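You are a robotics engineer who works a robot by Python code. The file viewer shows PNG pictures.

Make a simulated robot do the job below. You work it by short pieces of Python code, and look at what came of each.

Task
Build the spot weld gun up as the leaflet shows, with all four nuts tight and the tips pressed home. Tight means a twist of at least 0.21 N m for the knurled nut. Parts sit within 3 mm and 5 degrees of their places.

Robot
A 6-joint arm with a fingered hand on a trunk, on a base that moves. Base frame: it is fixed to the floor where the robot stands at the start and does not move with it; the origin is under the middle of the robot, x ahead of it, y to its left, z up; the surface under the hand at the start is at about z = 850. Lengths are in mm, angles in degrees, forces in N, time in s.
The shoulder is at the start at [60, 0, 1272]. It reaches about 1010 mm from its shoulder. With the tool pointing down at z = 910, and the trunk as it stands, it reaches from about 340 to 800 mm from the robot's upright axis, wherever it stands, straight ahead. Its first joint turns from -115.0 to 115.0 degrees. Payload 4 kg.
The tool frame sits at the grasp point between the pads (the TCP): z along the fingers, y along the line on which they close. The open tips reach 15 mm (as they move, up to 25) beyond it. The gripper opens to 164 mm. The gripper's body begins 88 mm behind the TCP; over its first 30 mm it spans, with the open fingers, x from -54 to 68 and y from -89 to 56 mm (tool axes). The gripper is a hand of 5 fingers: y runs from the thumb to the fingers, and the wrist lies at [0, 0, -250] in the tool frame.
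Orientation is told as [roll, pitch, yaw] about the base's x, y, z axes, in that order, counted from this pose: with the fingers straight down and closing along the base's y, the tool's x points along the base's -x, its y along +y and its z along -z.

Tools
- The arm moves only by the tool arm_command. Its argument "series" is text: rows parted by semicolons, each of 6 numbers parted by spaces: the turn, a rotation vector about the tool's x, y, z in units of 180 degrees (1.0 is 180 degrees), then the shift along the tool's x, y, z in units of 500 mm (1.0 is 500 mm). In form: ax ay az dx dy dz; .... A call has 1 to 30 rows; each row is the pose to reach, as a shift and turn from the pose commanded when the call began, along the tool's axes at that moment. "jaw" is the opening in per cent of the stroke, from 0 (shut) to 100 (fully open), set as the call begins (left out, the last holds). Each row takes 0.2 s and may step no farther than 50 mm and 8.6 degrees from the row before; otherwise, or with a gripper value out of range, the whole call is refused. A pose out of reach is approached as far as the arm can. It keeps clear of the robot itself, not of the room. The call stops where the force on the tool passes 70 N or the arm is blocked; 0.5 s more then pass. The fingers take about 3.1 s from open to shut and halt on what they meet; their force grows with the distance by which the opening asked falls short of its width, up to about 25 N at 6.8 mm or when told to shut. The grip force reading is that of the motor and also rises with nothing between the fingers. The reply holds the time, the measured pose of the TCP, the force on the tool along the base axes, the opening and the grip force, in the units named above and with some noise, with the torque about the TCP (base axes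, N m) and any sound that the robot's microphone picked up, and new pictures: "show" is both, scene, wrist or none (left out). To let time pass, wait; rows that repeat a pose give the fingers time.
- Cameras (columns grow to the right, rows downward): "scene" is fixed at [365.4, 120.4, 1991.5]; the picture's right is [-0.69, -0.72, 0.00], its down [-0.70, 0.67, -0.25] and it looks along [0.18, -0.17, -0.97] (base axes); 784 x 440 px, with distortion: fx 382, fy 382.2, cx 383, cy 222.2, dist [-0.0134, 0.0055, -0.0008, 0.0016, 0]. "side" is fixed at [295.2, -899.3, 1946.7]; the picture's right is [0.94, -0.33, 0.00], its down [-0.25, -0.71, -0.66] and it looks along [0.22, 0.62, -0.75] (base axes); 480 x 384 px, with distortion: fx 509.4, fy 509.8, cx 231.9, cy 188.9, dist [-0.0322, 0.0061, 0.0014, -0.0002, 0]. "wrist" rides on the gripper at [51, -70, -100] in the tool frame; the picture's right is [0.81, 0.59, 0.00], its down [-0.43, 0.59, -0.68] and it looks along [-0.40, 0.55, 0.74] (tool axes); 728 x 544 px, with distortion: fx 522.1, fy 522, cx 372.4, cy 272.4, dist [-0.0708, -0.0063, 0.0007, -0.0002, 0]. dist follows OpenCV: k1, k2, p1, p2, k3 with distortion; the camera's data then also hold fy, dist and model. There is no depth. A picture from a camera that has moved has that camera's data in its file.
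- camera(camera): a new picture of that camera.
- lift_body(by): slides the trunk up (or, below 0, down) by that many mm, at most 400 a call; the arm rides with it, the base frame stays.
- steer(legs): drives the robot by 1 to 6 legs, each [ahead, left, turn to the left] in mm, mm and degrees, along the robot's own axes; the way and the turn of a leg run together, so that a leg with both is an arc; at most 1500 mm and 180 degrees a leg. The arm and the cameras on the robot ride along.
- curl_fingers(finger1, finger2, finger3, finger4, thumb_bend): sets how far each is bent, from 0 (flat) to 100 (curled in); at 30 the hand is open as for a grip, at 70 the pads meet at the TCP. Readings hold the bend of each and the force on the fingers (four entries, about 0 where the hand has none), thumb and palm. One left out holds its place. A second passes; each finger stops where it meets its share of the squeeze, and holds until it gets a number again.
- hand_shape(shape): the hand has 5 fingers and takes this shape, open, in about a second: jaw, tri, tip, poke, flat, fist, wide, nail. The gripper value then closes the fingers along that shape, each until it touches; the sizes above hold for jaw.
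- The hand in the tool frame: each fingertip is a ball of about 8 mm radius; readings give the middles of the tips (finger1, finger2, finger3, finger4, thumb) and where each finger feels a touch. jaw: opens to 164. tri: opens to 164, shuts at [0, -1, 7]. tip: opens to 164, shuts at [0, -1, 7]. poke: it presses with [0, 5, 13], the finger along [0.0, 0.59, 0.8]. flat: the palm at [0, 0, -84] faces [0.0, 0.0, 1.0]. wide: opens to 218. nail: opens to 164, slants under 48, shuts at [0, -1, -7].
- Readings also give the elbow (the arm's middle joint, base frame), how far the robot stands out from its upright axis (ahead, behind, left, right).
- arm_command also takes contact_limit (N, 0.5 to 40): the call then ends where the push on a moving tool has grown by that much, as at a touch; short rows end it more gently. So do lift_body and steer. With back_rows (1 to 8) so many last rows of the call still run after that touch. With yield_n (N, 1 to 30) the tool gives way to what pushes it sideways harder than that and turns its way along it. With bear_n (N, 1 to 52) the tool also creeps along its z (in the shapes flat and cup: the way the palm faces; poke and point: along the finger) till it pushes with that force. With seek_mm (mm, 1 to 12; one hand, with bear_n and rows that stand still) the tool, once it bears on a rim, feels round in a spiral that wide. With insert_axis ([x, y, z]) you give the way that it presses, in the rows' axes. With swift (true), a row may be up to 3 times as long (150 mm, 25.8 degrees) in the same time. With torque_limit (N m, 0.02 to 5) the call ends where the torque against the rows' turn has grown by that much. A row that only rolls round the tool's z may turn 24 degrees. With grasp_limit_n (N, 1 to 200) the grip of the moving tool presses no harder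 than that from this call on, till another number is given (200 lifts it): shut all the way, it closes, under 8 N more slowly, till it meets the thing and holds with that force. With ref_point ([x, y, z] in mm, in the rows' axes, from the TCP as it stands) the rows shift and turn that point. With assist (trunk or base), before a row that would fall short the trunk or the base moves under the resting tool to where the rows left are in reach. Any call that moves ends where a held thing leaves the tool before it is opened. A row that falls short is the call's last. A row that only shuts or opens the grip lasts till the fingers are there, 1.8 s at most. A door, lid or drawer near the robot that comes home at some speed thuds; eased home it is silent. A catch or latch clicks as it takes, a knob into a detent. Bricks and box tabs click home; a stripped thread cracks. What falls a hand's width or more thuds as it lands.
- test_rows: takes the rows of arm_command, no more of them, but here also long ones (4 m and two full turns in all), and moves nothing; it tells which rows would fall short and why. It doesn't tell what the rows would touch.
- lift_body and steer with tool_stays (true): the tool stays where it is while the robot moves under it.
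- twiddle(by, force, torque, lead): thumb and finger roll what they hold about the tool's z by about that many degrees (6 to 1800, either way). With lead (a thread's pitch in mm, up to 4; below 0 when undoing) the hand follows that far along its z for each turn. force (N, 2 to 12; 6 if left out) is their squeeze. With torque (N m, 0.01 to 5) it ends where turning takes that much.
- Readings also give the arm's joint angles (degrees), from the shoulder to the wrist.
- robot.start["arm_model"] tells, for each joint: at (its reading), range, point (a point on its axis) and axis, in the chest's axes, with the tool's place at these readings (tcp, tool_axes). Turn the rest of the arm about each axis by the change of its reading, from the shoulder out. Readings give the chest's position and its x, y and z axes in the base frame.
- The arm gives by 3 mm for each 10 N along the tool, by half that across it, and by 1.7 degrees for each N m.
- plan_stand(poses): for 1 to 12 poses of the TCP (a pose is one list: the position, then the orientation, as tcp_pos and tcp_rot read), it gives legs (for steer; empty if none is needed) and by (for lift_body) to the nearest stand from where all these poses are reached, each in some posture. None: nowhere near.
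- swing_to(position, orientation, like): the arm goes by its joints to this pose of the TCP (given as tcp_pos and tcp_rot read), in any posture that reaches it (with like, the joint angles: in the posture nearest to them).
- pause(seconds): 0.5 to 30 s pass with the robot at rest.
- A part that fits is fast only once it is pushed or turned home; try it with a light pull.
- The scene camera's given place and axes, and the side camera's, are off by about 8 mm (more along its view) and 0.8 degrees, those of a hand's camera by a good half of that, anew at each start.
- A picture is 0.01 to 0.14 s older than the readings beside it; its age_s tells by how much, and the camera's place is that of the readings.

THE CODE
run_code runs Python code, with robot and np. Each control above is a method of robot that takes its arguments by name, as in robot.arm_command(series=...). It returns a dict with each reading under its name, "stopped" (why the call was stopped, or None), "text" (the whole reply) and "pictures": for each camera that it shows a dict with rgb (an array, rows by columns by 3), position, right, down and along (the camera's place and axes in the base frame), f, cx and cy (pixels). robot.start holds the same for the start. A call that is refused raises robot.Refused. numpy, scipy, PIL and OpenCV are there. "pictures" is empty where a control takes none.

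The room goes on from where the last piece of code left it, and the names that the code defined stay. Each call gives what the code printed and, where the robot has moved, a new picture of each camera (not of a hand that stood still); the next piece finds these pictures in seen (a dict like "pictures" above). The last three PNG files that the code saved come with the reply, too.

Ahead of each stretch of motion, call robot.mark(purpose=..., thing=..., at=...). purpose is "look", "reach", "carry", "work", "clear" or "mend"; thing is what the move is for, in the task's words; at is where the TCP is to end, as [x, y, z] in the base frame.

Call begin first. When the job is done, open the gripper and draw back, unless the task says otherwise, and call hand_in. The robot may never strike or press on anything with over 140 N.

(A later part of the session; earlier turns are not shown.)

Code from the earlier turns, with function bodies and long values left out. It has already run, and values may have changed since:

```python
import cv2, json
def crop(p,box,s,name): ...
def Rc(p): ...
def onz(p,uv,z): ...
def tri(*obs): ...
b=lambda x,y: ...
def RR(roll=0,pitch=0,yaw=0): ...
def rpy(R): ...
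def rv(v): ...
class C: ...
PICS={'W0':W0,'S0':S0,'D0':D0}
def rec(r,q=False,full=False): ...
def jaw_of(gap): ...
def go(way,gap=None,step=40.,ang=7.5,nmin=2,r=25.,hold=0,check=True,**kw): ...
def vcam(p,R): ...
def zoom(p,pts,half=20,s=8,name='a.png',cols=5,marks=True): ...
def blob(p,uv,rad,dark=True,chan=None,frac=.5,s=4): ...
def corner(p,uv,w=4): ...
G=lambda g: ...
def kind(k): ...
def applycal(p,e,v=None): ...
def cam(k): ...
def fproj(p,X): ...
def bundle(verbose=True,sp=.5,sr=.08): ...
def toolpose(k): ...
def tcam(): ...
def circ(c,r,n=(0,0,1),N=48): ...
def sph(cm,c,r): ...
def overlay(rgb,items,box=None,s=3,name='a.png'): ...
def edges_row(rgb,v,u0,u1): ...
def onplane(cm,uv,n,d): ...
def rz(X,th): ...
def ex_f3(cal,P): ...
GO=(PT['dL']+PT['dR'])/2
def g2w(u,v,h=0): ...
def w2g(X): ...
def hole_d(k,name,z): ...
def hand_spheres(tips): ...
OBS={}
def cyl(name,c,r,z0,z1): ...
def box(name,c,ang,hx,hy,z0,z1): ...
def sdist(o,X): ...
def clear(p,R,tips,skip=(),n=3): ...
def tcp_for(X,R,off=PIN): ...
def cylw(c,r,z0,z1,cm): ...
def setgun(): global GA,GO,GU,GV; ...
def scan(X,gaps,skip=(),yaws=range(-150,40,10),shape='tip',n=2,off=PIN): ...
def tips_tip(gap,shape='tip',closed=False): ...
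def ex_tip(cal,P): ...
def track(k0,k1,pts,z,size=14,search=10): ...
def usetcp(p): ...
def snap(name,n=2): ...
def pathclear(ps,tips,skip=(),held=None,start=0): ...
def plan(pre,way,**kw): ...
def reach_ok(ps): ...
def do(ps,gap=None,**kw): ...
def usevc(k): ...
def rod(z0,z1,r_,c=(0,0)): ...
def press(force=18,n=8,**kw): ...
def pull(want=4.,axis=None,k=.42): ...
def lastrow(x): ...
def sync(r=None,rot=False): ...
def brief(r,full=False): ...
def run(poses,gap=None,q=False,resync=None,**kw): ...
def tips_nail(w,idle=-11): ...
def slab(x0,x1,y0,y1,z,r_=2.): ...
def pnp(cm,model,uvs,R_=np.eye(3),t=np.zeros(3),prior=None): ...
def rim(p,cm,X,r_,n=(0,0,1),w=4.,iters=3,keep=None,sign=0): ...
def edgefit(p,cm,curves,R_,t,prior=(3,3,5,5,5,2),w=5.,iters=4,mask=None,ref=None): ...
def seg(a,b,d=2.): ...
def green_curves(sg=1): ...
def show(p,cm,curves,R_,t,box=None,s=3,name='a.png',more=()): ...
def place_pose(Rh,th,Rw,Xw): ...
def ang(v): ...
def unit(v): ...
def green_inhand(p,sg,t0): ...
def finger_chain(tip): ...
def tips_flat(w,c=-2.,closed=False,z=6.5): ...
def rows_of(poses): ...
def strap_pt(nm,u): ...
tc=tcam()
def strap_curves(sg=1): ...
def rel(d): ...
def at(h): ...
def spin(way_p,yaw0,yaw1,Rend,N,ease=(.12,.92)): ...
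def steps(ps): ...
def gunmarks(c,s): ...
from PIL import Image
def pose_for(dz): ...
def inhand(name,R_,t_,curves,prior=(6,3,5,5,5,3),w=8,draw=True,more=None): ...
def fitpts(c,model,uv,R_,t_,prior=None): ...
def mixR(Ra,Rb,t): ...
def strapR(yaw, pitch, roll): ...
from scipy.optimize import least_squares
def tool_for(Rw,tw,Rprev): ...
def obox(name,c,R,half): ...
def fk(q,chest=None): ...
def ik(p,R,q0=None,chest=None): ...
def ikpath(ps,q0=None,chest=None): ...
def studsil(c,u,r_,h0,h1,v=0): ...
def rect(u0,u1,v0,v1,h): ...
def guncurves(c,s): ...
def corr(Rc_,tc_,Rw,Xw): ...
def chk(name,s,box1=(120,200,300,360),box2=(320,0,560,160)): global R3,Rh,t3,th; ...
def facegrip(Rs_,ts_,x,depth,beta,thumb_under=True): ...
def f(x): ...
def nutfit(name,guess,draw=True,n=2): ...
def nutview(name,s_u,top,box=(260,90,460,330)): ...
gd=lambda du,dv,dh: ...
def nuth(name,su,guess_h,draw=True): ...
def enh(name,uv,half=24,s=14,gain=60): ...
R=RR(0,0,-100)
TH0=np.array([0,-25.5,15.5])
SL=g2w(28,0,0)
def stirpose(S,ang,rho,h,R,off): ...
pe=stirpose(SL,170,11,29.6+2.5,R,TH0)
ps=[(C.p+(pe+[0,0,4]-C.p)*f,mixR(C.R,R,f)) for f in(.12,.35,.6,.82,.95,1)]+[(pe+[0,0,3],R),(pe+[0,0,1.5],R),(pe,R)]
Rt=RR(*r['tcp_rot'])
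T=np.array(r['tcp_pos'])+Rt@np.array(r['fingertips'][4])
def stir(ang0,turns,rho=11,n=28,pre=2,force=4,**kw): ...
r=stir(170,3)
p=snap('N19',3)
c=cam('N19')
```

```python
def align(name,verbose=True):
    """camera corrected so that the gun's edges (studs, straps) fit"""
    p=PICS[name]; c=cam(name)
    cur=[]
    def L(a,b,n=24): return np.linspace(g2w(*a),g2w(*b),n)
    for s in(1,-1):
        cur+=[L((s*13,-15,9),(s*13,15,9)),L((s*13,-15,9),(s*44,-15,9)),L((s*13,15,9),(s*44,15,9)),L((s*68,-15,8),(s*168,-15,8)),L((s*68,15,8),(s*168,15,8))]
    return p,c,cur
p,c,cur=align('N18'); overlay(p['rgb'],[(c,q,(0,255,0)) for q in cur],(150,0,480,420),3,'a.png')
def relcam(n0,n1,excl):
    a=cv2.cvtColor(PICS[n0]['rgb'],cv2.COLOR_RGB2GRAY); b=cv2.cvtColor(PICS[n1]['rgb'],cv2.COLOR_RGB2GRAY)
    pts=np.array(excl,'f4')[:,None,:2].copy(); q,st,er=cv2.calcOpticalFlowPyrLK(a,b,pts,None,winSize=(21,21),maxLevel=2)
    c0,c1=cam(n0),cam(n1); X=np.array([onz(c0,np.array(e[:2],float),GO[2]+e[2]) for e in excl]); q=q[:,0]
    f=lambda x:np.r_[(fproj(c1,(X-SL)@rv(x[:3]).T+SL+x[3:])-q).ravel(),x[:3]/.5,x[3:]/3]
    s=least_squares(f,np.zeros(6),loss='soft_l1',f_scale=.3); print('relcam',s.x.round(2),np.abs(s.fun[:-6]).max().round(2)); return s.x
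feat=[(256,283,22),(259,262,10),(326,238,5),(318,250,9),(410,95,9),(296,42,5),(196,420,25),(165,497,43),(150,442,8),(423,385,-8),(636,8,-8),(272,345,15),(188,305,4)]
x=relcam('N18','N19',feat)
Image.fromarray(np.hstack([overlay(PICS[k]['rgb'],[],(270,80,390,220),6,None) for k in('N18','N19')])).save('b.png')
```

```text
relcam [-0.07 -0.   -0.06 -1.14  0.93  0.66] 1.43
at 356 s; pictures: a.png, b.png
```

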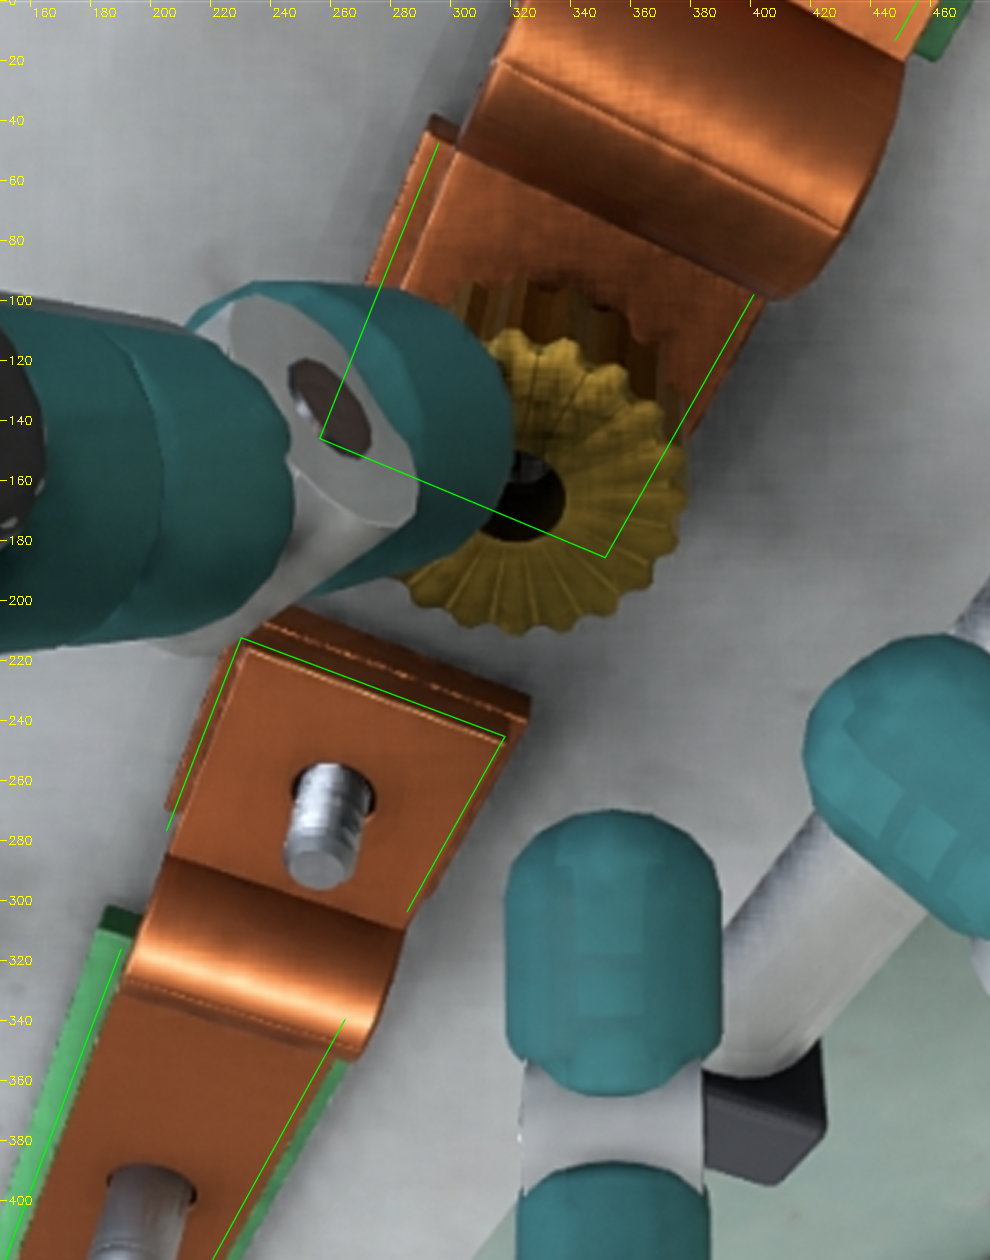

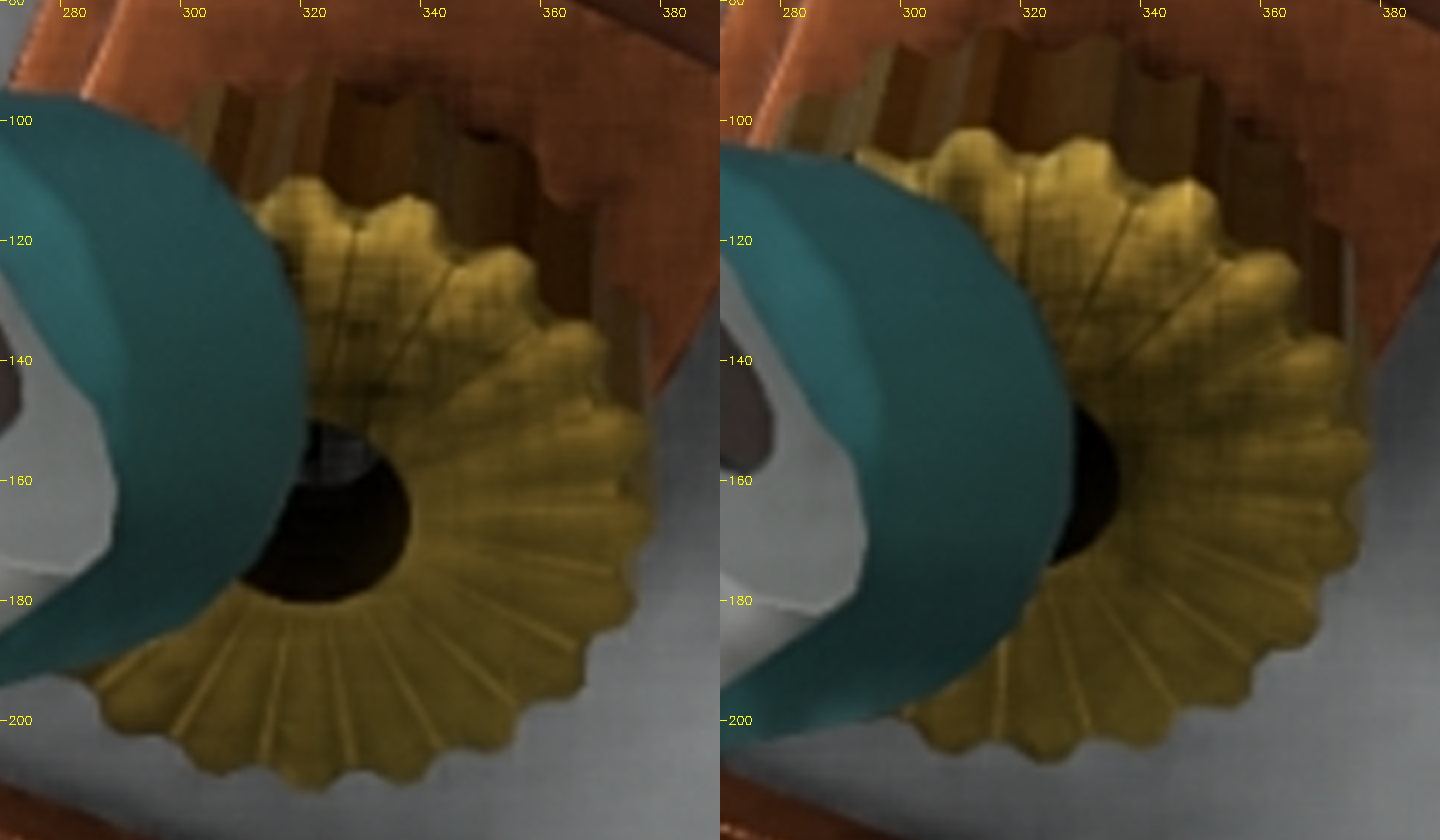

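```python
A=np.array([(320.5,109.3),(339.2,112.8),(357,121.8),(369.2,135),(377.5,150),(379.2,165.8),(375.5,182),(366.7,195.3),(354.2,205),(338.3,210.3),(322.2,212),(305.8,209),(289.2,201.3)])
B=np.array([(312.5,101.3),(331.3,103),(349.5,110.3),(364.2,122.8),(373.7,138),(378,154.2),(376.3,172.5),(368.8,186.3),(357.5,197.2),(342.5,204.2),(325,207),(307.8,205.5)])
def fitridge(name,uv,dx=np.zeros(3),h0=29.5,fixR=None,fixxy=None):
    c=cam(name); n=len(uv)
    def f(x):
        a=np.radians(x[0]-18*np.arange(n)); P=np.c_[np.cos(a),np.sin(a),0*a]*(fixR or x[6])
        W=P@rv([x[1],x[2],0]).T+g2w(28+x[3],x[4],x[5])+dx
        return np.r_[(fproj(c,W)-uv).ravel()/.5,x[1:3]/5,(x[3:5]-(fixxy if fixxy is not None else 0))/.5,(x[6]-14.3)/.3]
    s=least_squares(f,[130,0,0,0,0,h0,14.3]); print(name,s.x.round(2),'res',np.abs(s.fun[:2*n]).mean().round(2)*.5); return s.x
a=fitridge('N18',A,fixxy=np.array([-.3,.6])); b=fitridge('N19',B,x[3:],fixR=a[6],fixxy=a[3:5])
```

```text
N18 [131.2   -0.57  -1.32  -0.32   0.5   29.45  14.32] res 0.265
N19 [137.08  -1.16  -2.36  -0.58   0.54  28.3   14.3 ] res 0.36
at 356 s; pictures: none, as the robot has not moved
```

```python
def stir(ang0,turns,rho0=11,rho=14.5,n=30,pre=0,force=4,rho1=None,**kw):
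    e=lambda a:np.array([np.cos(np.radians(a)),np.sin(np.radians(a)),0]); rho1=rho0 if rho1 is None else rho1
    rr=np.interp(np.arange(1,n+1),[0,2,n-2,n],[rho0,rho,rho,rho1])
    cen=C.p-rho0*e(ang0); ps=[(C.p.copy(),C.R)]*pre+[(cen+rr[i]*e(ang0-360*turns*(i+1)/n),C.R) for i in range(n)]
    return run(ps,bear_n=force,**kw)
r=stir(170,4,rho1=12.5); print(r['fingertips'][4],r.get('touch'))
p=snap('N20',3); c=cam('N20'); x=relcam('N18','N20',feat)
Image.fromarray(np.hstack([overlay(PICS[k]['rgb'],[],(270,80,390,220),6,None) for k in('N20',)])).save('b.png')
```

```text
t=362.1 pos [621.7, 30.6, 967.5] rot [-0.3, -0.3, -100.0] F [0.7, -0.1, -0.2] T [0.01, 0.02, 0.0] gap 34.7 gf 0.1 ff [0.0, 0.0, 0.1, 0.0, 0.2, 0.0]
    miss [-0.9  0.8  2.6] [-0.2  0.3 -0. ]
[-0.2, -24.9, 6.5] None
relcam [ 0.36  0.11 -0.09 -1.68  2.46  1.01] 3.98
at 362 s; pictures: scene, wrist, side, b.png
```

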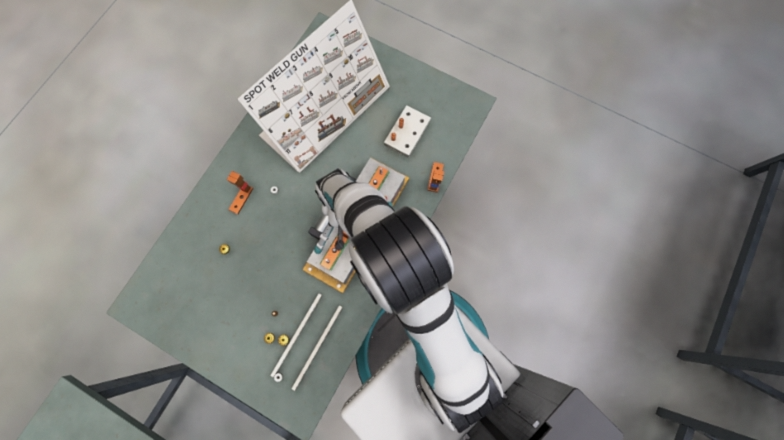

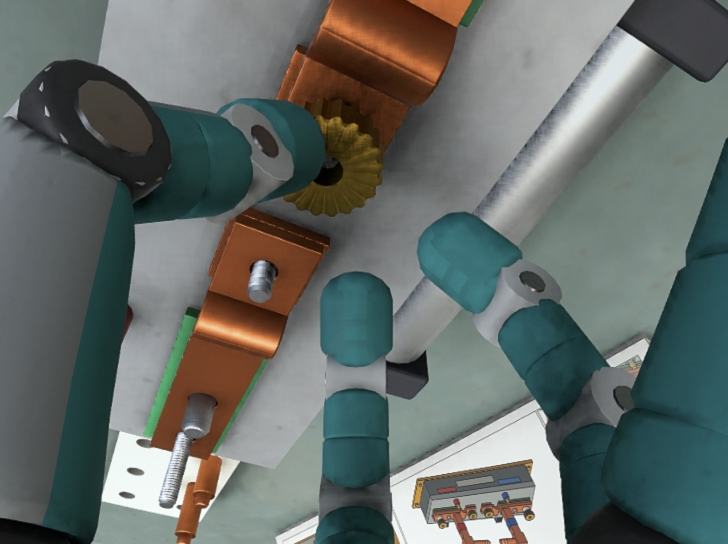

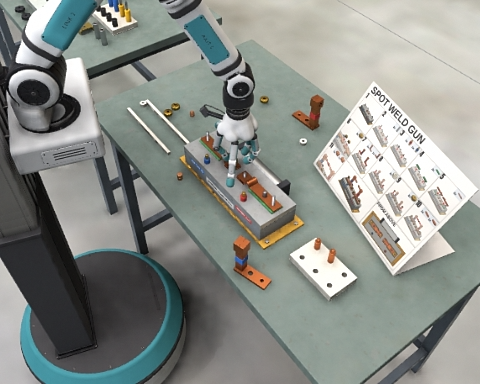

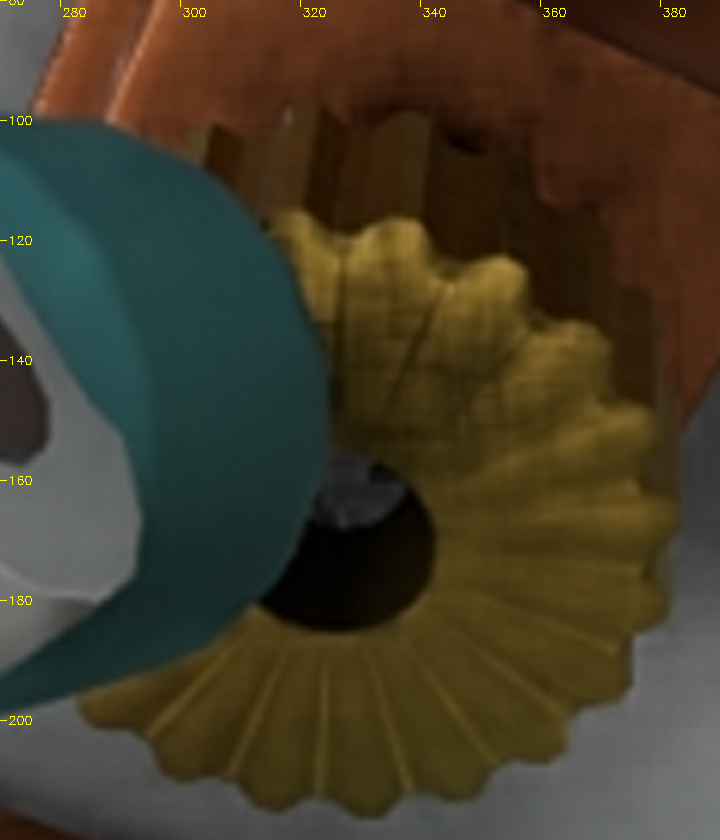

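```python
def depth_in(name,vnear,vfar,vstud,su=28,h=29.,top=22):
    c=cam(name); S=g2w(su,0,0); d=S-np.array(c['position']); d[2]=0; d=unit(d)
    vv=lambda r,hh:fproj(c,S+d*r+[0,0,hh])[0][1]
    mid=(vv(-4.3,h)+vv(4.3,h))/2; tgt=vstud-(vnear+vfar)/2
    ds=np.arange(0,12,.01); e=np.array([vv(3,h-x)-mid for x in ds]); print(name,'hole px',round(vv(4.3,h)-vv(-4.3,h),1),vfar-vnear,'d',ds[np.abs(e-tgt).argmin()].round(2))
depth_in('N15',228.3,256.8,232.7); depth_in('N16',205,233.3,212.3); depth_in('N18',149.8,180.3,161.2); depth_in('N20',155,185.3,167.8)
Image.fromarray(np.hstack([enh('N18',(321,165)),enh('N20',(326,170))])).save('a.png')
g=PICS['N20']['rgb'].astype(float); g=(np.clip((g/90)**.7,0,1)*255).astype('u1'); overlay(g,[],(260,50,420,230),6,'b.png')
print([k for k in PICS if k[0] in 'Ll'])
```

```text
N15 hole px 27.8 28.5 d 7.85
N16 hole px 28.0 28.30000000000001 d 7.44
N18 hole px 30.0 30.5 d 7.14
N20 hole px 29.2 30.30000000000001 d 6.01
['L1']
at 362 s; pictures: a.png, b.png
```

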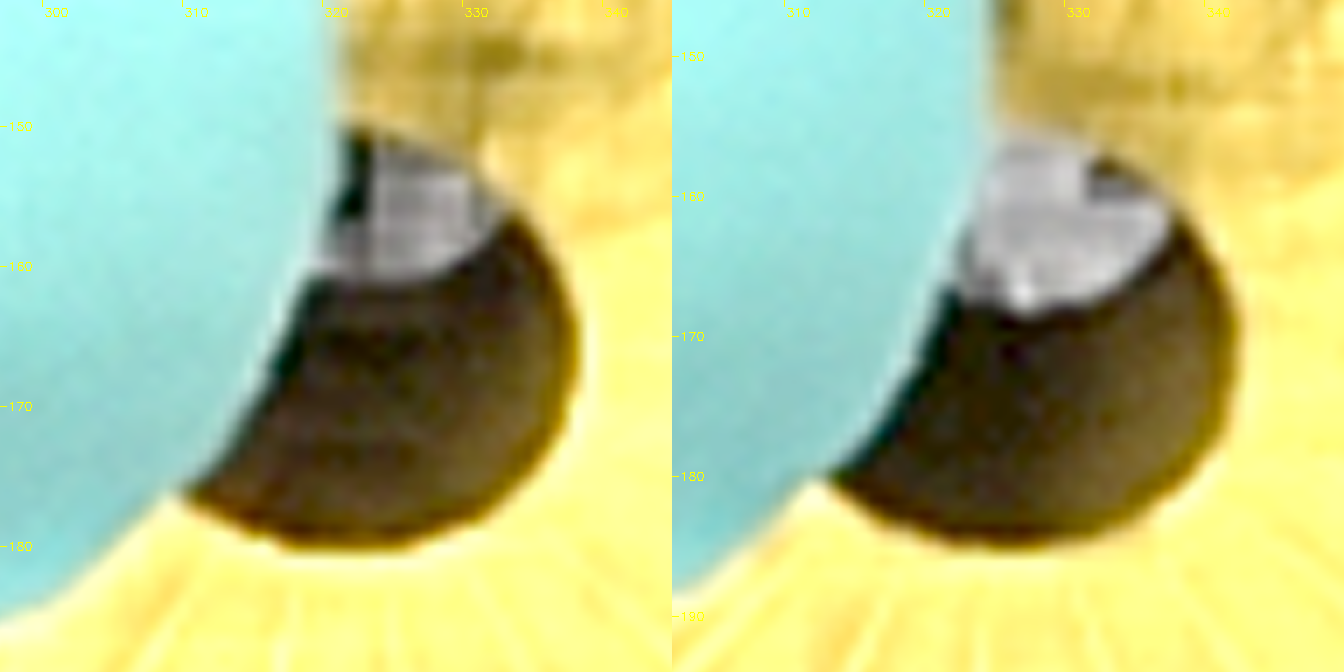

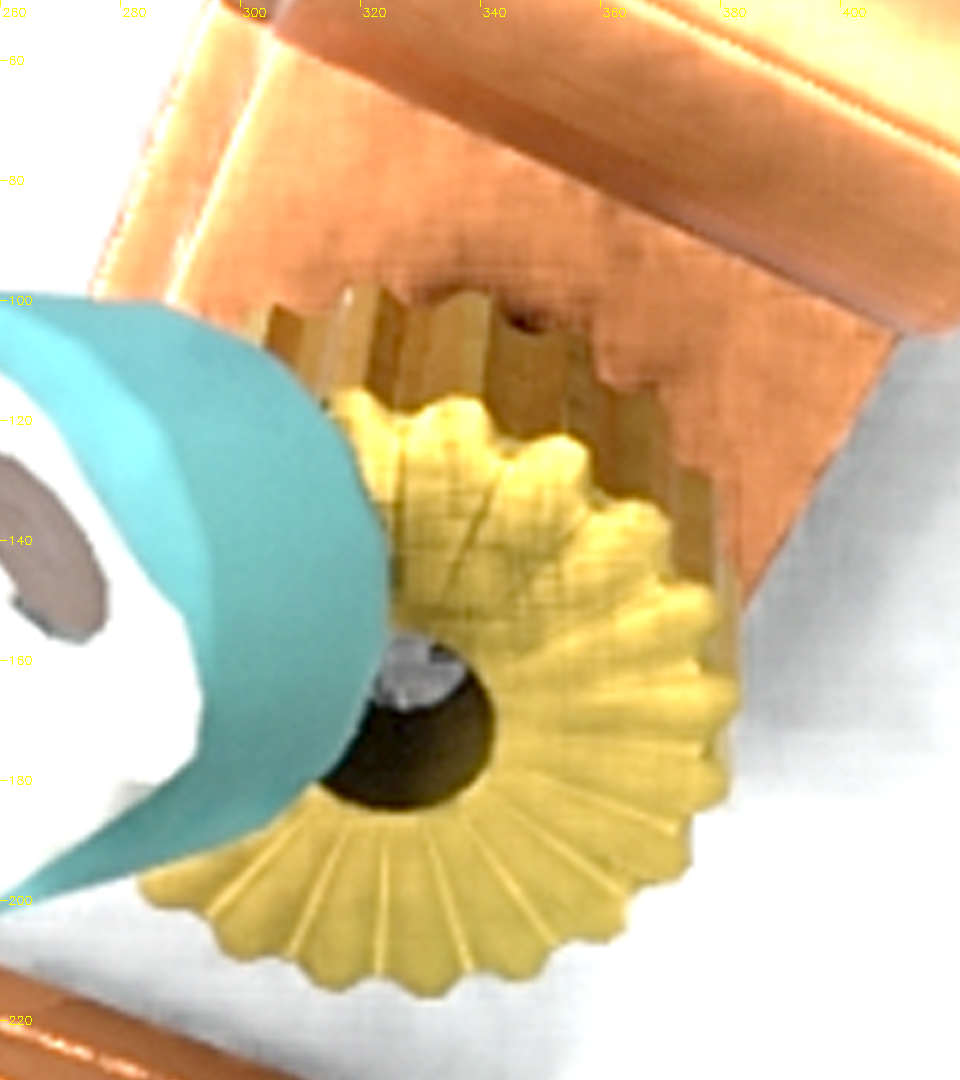

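```python
X=onplane(tc,np.array([325.5,170.2]),np.array([0,0,1.]),15.2); print(X)
d=C.R@(X-[0,-.3,0]); d[2]=0; p1=C.p+d; zt=GO[2]+31.8; print(p1,w2g(p1),C.p)
z0=C.p[2]
ps=[(np.r_[(C.p+d*.3)[:2],z0+1],C.R),(np.r_[(C.p+d*.8)[:2],z0+1],C.R),(np.r_[p1[:2],z0-2],C.R),(np.r_[p1[:2],z0-8],C.R),(np.r_[p1[:2],zt],C.R)]
robot.mark(purpose='work',thing='knurled nut (left centre stud)',at=[float(x) for x in ps[-1][0]])
r=run(ps,resync=False)
X,uv=nutfit('N21',[0,0,3.2])
```

```text
[  1.02 -13.16  15.2 ]
[610.07  33.06 967.5 ] [28.85  0.59 44.02] [622.56  29.82 967.5 ]
t=363.5 pos [610.6, 32.7, 954.6] rot [-0.3, -0.3, -100.0] F [0.7, 0.0, -0.5] T [0.02, 0.0, 0.03] gap 35.0 gf 0.0 ff [0.0, 0.0, 0.0, 0.1, 0.1, 0.0]
    miss [ 0.5 -0.4 -0.7] [-0.2  0.3 -0. ]
hole [349.4 239.4] [25.4 36.6] dia 8.98 tool [-1.46  0.17  3.2 ]
at 364 s; pictures: scene, wrist, side, a.png
```

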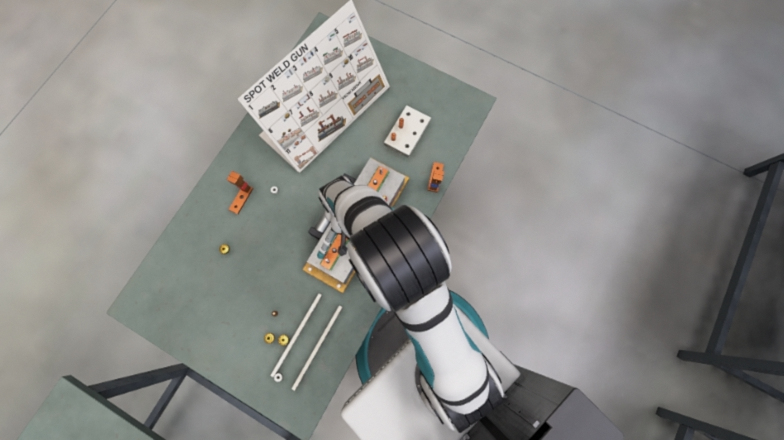

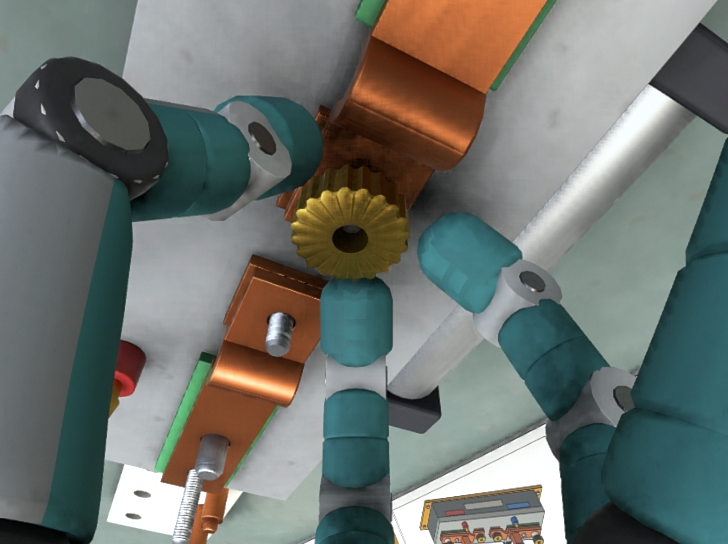

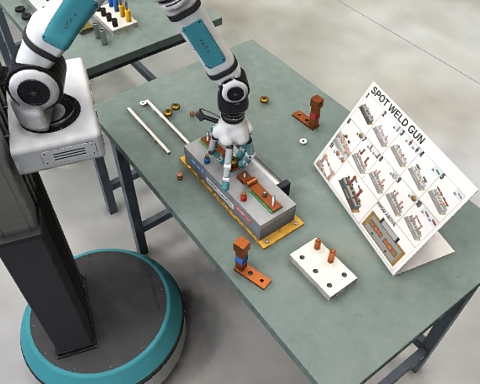

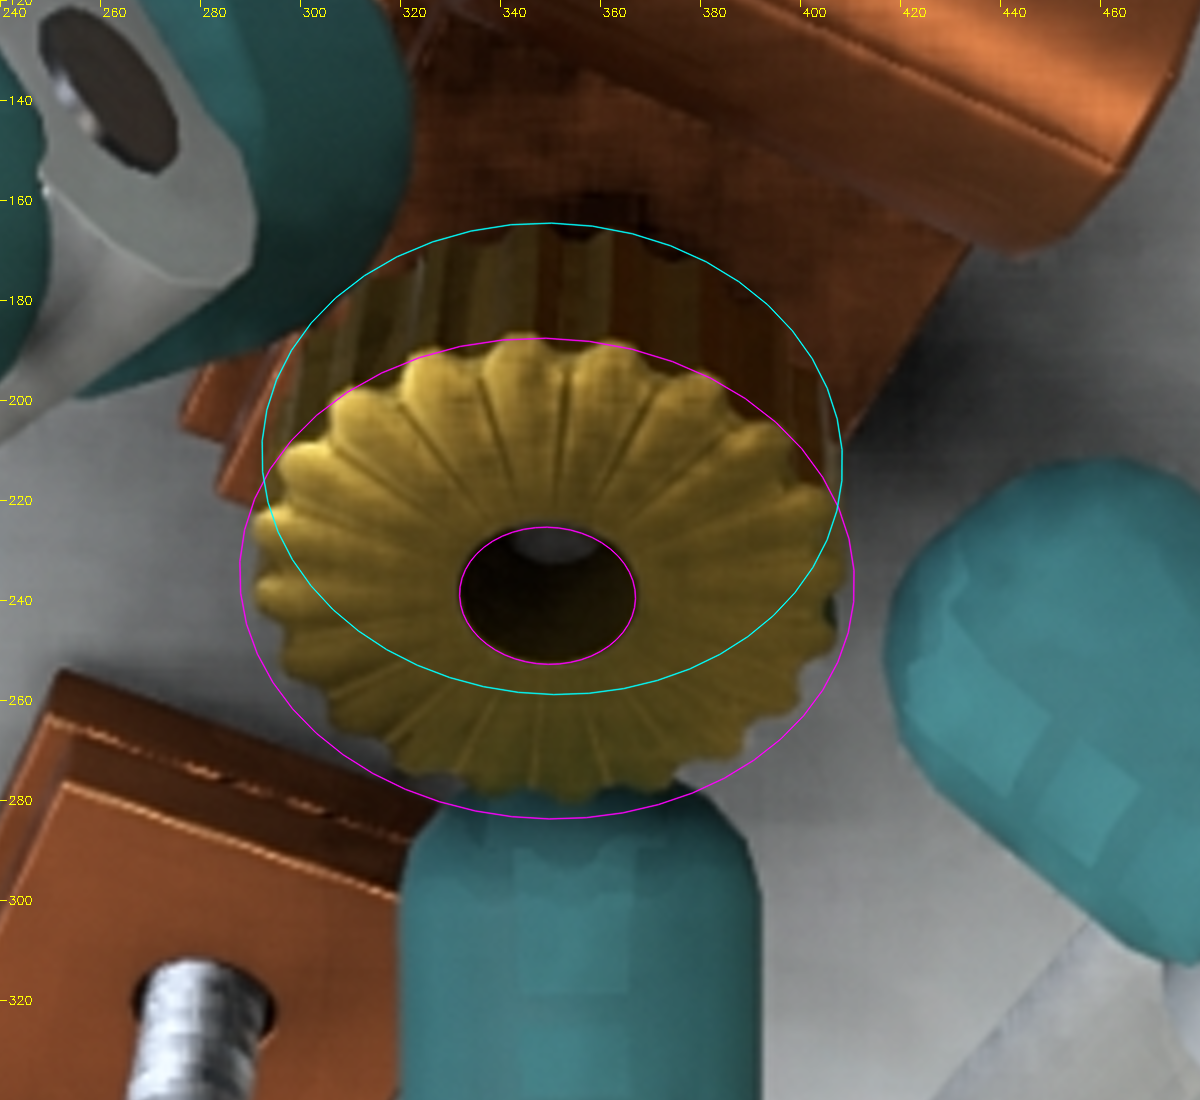

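```python
p1=rel([-1.1,0,0])
r=run([(p1,C.R)],gap=0,grasp_limit_n=20,resync=False); print(r.get('touch'))
def turn(deg,step=5.,dz=0,hold=2,**kw):
    n=max(1,int(np.ceil(abs(deg)/step))); ps=[(C.p+[0,0,dz*(i+1)/n],rv([0,0,-deg*(i+1)/n])@C.R) for i in range(n)]
    return run(ps+[ps[-1]]*hold,resync=False,**kw)
r=turn(30,torque_limit=.28); print(r.get('touch'),r['fingertips'])
X,uv=nutfit('N22',[0,0,2.5])
```

```text
t=364.2 pos [609.3, 31.9, 954.8] rot [-0.3, -0.3, -100.0] F [0.4, -0.1, 0.6] T [0.01, 0.01, 0.04] gap 23.0 gf 0.1 ff [0.1, 1.5, 0.6, 0.0, 1.8, 0.0]
    touch : [None, [9.2, 11.0, 8.2], [-8.4, 10.6, 6.7], None, [2.1, -14.0, 7.9]]
    miss [-0.6 -0.1 -0.5] [-0.2  0.3 -0. ]
[None, [9.2, 11.0, 8.2], [-8.4, 10.6, 6.7], None, [2.1, -14.0, 7.9]]
t=366.6 pos [610.5, 31.0, 955.7] rot [0.0, -0.3, -130.0] F [-1.1, 1.4, -1.8] T [0.04, 0.02, 0.02] gap 23.1 gf 15.2 ff [0.0, 8.1, 5.7, 0.0, 13.1, 0.0]
    mean force : [-0.3, 0.45, -0.27]
    touch : [None, [9.5, 10.3, 6.9], [-7.7, 10.5, 5.9], None, [1.8, -13.6, 5.1]]
    miss [ 0.6 -1.   0.4] [-0.2  0.2 -0. ]
[None, [9.5, 10.3, 6.9], [-7.7, 10.5, 5.9], None, [1.8, -13.6, 5.1]] [[90.0, -29.5, 4.9], [11.6, 15.7, 7.2], [-9.5, 15.8, 6.9], [-90.0, -29.7, 4.5], [-0.8, -19.3, 6.4]]
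hole [354.4 233.2] [26.3 36.3] dia 8.76 tool [ 1.02 -1.05  2.5 ]
at 367 s; pictures: scene, wrist, side, a.png
```

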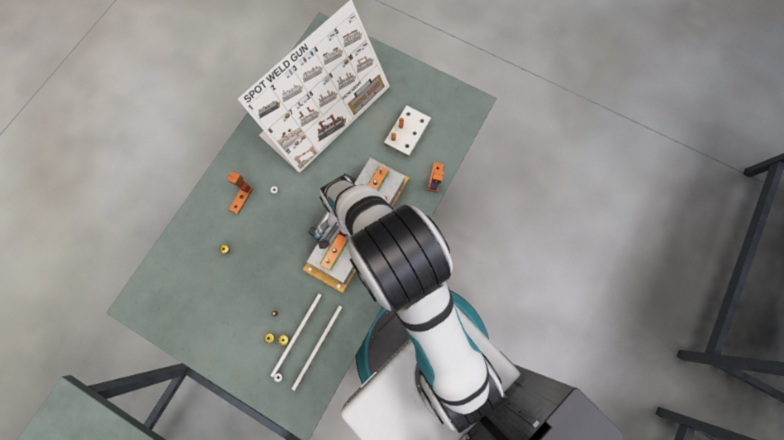

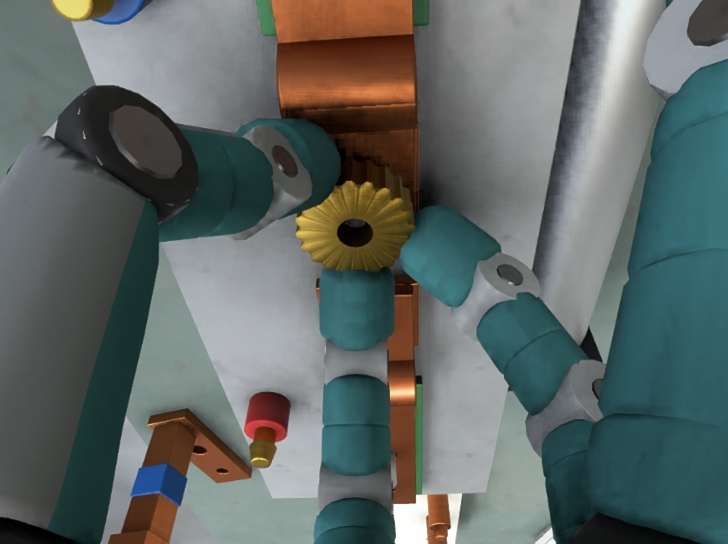

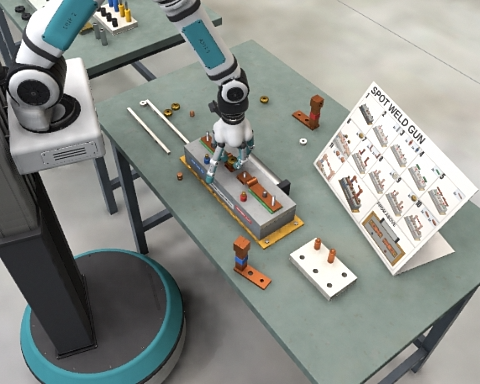

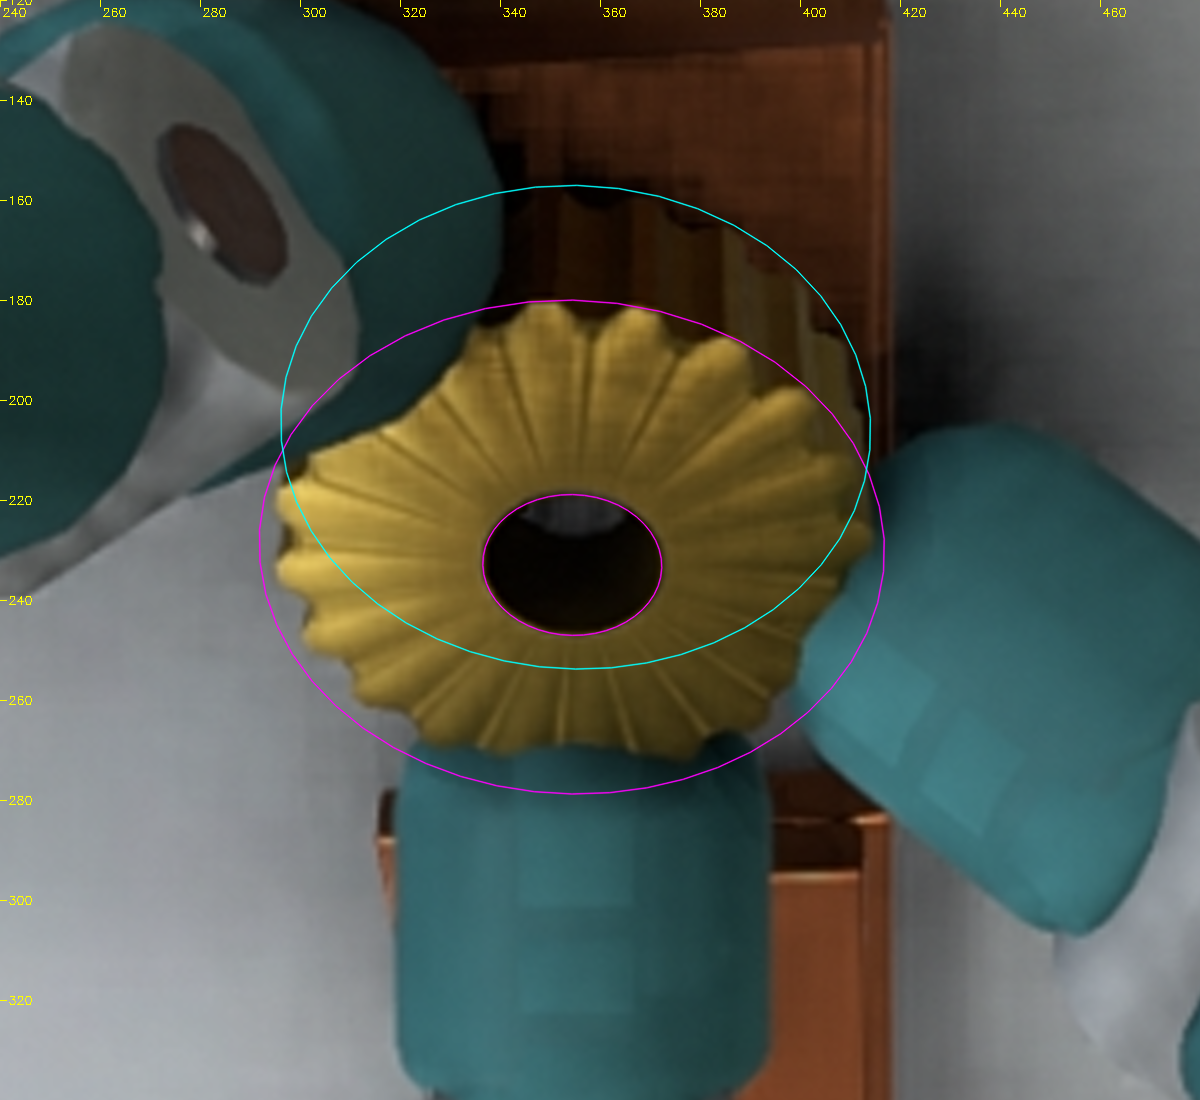

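```python
for g in(24,36,80,114,130,140,150,164):
    P=finger_chain(np.array([0,-(g/2+8),7.])); d=P[3]-P[2]; print(g,np.round(P[:,1:],0).tolist() if isinstance(P,np.ndarray) else [np.round(q[1:]).tolist() for q in P],'distal angle',np.degrees(np.arctan2(d[1],d[2])).round(0))
c=cam('N16'); P=np.array(finger_chain(np.array([-38.7,52.8,7.1]))); Q=np.array(finger_chain(np.array([39.1,52.9,7.6])))
overlay(PICS['N16']['rgb'],[(tc,P,(255,0,255)),(tc,Q,(255,0,255))]+[(tc,[q],(255,255,0)) for q in list(P)+list(Q)],None,1.5,'a.png')
```

```text
24 [[-46.0, -100.0], [-54.0, -40.0], [-33.0, -14.0], [-20.0, 7.0]] distal angle 32.0
36 [[-46.0, -100.0], [-60.0, -40.0], [-39.0, -14.0], [-26.0, 7.0]] distal angle 32.0
80 [[-46.0, -100.0], [-82.0, -40.0], [-61.0, -14.0], [-48.0, 7.0]] distal angle 32.0
114 [[-46.0, -100.0], [-74.0, -46.0], [-73.0, -14.0], [-65.0, 7.0]] distal angle 21.0
130 [[-46.0, -100.0], [-76.0, -47.0], [-78.0, -14.0], [-73.0, 7.0]] distal angle 13.0
140 [[-46.0, -100.0], [-76.0, -47.0], [-81.0, -15.0], [-78.0, 7.0]] distal angle 7.0
150 [[-46.0, -100.0], [-76.0, -47.0], [-83.0, -15.0], [-83.0, 7.0]] distal angle -1.0
164 [[-46.0, -100.0], [-69.0, -44.0], [-82.0, -14.0], [-90.0, 7.0]] distal angle -22.0
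at 367 s; pictures: a.png
```

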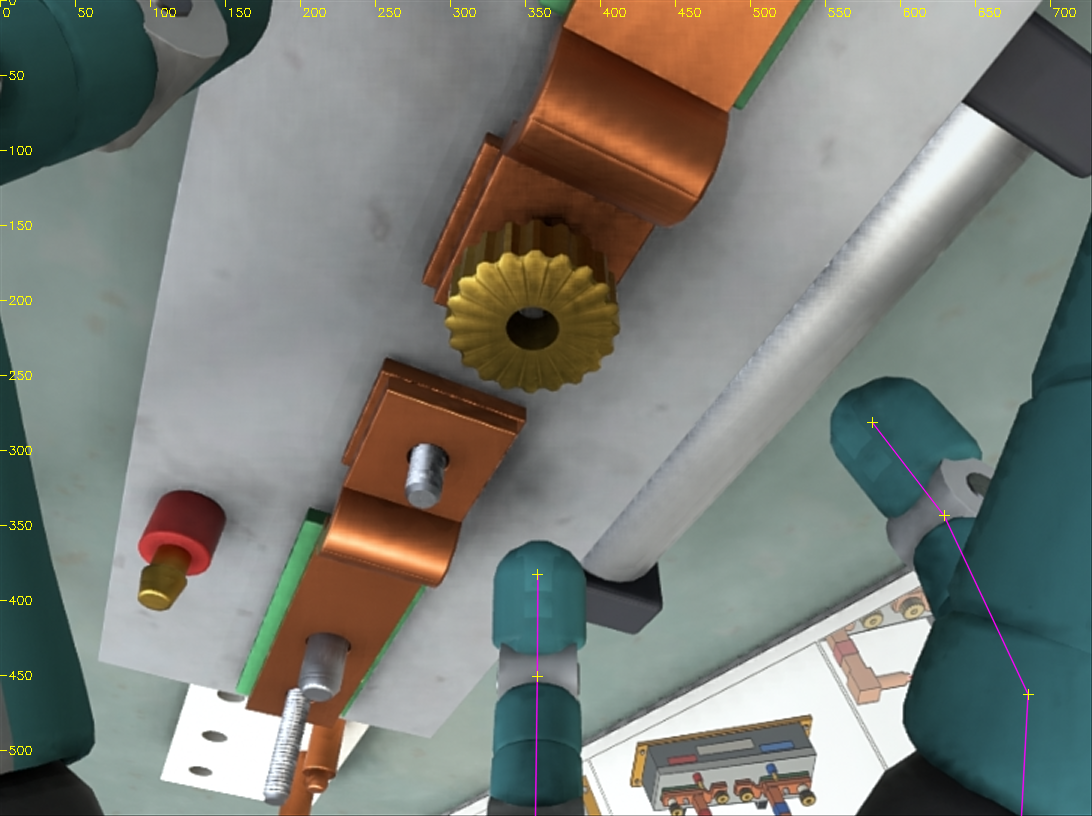

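```python
e2=np.array([np.cos(np.radians(54)),np.sin(np.radians(54)),0]); n2=np.array([np.sin(np.radians(54)),-np.cos(np.radians(54)),0])
for k,uv,tipr in(('N11',(509,274),19.3),('N18',(534,283),25.6),('N10',(545,285),28.4),('N16',(657,325),65.6)):
    for w in(8,10):
        X=onplane(tc,np.array(uv,float),n2,w); print(k,w,'DIP r,z',(X@e2).round(1),X[2].round(1),'len',np.hypot(X@e2-tipr,X[2]-7).round(1),'ang',np.degrees(np.arctan2(X@e2-tipr,7-X[2])).round(0))
wide=[(k,v['r']['finger_gap'],v['r']['shape']) for k,v in PICS.items() if 'r' in v and v['r'].get('finger_gap',0)>100 and kind(k)=='wrist'] if True else 0
print(wide)
Image.fromarray(robot.start['pictures']['wrist']['rgb']).save('a.png'); crop(robot.start['pictures']['side'],(130,60,280,190),7,'b.png')
```

```text
N11 8 DIP r,z 35.8 -7.0 len 21.6 ang 50.0
N11 10 DIP r,z 34.2 -9.6 len 22.3 ang 42.0
N18 8 DIP r,z 42.2 -8.0 len 22.4 ang 48.0
N18 10 DIP r,z 40.4 -10.6 len 23.0 ang 40.0
N10 8 DIP r,z 45.3 -7.7 len 22.4 ang 49.0
N10 10 DIP r,z 43.4 -10.3 len 22.9 ang 41.0
N16 8 DIP r,z 76.3 -12.4 len 22.1 ang 29.0
N16 10 DIP r,z 73.5 -14.8 len 23.2 ang 20.0
[]
at 367 s; pictures: a.png, b.png
```

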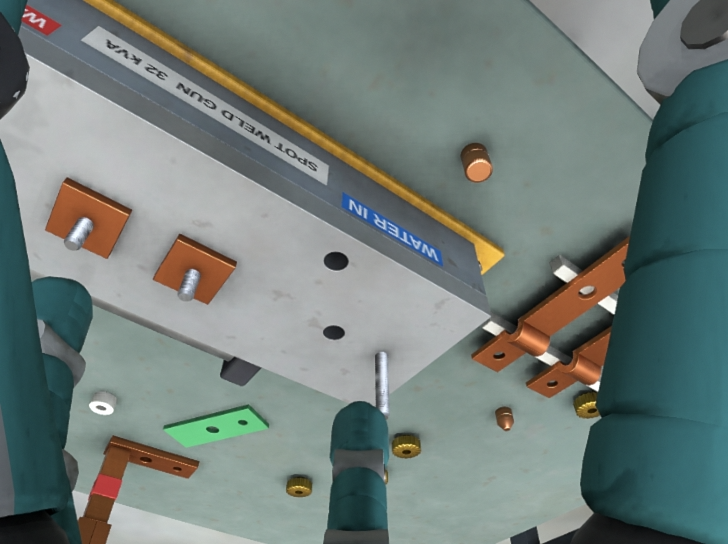

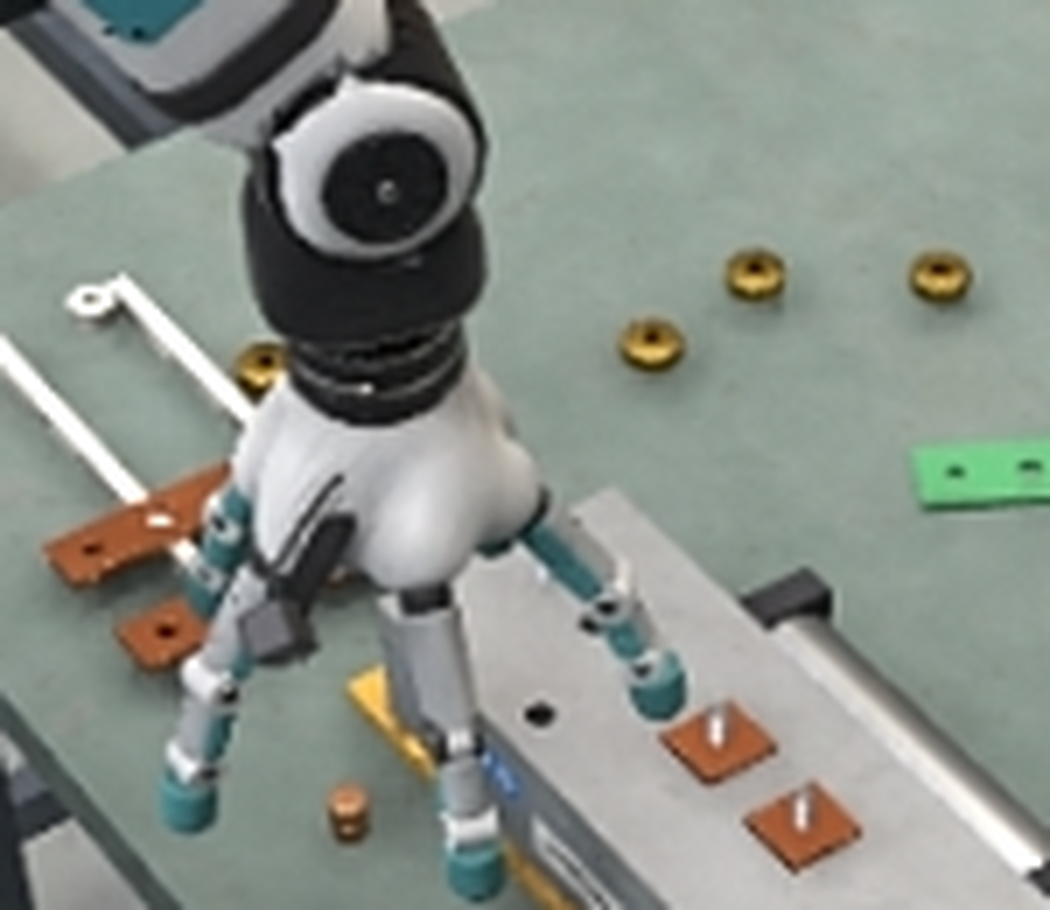

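```python
SLc=C.p+C.R@np.array([.8,-.4,0]); SLc[2]=GO[2]; print('stud by command',w2g(SLc).round(2))
OBS['nutL']=('c',SLc[:2].copy(),14.3,GO[2]+9,GO[2]+28.8)
F3=np.array([-92*np.sin(np.radians(36)),92*np.cos(np.radians(36)),7.])
e=lambda a:np.array([np.cos(np.radians(a)),np.sin(np.radians(a)),0])
def fpose(S,ang,rho,hc,R,F=F3): return S+rho*e(ang)+[0,0,hc]-R@F
TPO=tips_tip(164)
for yaw in(-200,-210,-217,-225):
    R=RR(0,0,yaw); print(yaw,sorted(sum([clear(fpose(SLc,a,20,26.2,R),R,TPO,skip=('nutL','cstudL','humpL','strapL','padL'),n=2) for a in range(0,360,20)],[]))[:2])
R=RR(0,0,-212); pe=fpose(SLc,-212+54,27,26.2,R); print(pe)
hh=GO[2]+48
ps=[(C.p+[0,0,1.5],C.R),(C.p+[0,0,8],C.R)]
N=15; P0=np.r_[C.p[:2],hh]
for i in range(1,N+1):
    s=i/N; s=.4*s+.6*(3*s*s-2*s**3); z=hh if i<N-2 else np.interp(i,[N-3,N+1.5],[hh,pe[2]])
    ps.append((np.r_[(P0+(pe-P0)*min(1,s*1.08))[:2],z],RR(0,0,-130-82*min(1,s*1.08))))
ps+=[(pe+[0,0,1],R),(pe,R)]
print(steps(ps),ikpath(ps)[[0,-1]].round(1))
for i,(pp,Rr) in enumerate(ps):
    g=min(164,24+53*.2*(i+1)); print(i,round(g),clear(pp,Rr,tips_tip(g),n=2))
```

```text
stud by command [28.64  0.54  0.  ]
-200 [(-8.6, 'studL', 'f4.2'), (-7.1, 'studL', 'f4.2')]
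-210 [(10.1, 'studL', 'f4.2'), (11.0, 'studL', 'f4.2')]
-217 [(18.0, 'gun', 'f2.2'), (18.0, 'gun', 'f2.2')]
-225 [(10.1, 'humpR', 'f2.2'), (10.9, 'humpR', 'f2.2')]
[670.35  57.2  956.68]
(np.float64(8.6), np.float64(7.7)) [[ 11.5  32.1   0.  121.1  -0.   26.8  28.5   0. ]
 [  7.2  37.4   0.  110.5  -0.   32.1 114.8   0. ]]
0 35 [(-0.7, 'humpL', 'f5.2'), (2.1, 'nutL', 'f5.2')]
1 45 [(5.9, 'humpL', 'f5.2'), (8.0, 'nutL', 'f5.2')]
2 56 [(14.0, 'humpL', 'f5.2'), (14.1, 'cstudR', 'f3.2')]
3 66 [(11.0, 'cstudR', 'f3.2'), (14.0, 'humpL', 'f5.2')]
4 77 [(9.0, 'cstudR', 'f3.2'), (14.5, 'humpL', 'f5.2')]
5 88 [(8.0, 'cstudR', 'f3.2'), (16.9, 'humpL', 'f5.2')]
6 98 [(8.1, 'cstudR', 'f3.2'), (20.7, 'humpL', 'f5.2')]
7 109 [(9.3, 'cstudR', 'f3.2'), (24.0, 'dowL', 'f5.2')]
8 119 [(11.9, 'cstudR', 'f3.2'), (24.4, 'strapR', 'f3.2')]
9 130 [(16.1, 'cstudR', 'f3.2'), (23.9, 'fitL2', 'f4.2')]
10 141 [(21.7, 'cstudR', 'f3.2'), (23.5, 'nutL', 'f3.2')]
11 151 [(20.2, 'nutL', 'f3.2'), (28.1, 'strapR', 'f3.2')]
12 162 [(15.5, 'studL', 'f4.2'), (17.4, 'nutL', 'f3.2')]
13 164 [(8.5, 'studL', 'f4.2'), (12.4, 'nutL', 'f3.2')]
14 164 [(6.2, 'nutL', 'f3.2'), (10.2, 'studL', 'f4.2')]
15 164 [(3.8, 'nutL', 'f3.2'), (9.9, 'studL', 'f4.2')]
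16 164 [(2.6, 'nutL', 'f3.2'), (8.7, 'studL', 'f4.2')]
17 164 [(1.1, 'nutL', 'f3.2'), (8.0, 'studL', 'f4.2')]
18 164 [(0.8, 'nutL', 'f3.2'), (8.0, 'studL', 'f4.2')]
at 367 s; pictures: none, as the robot has not moved
```

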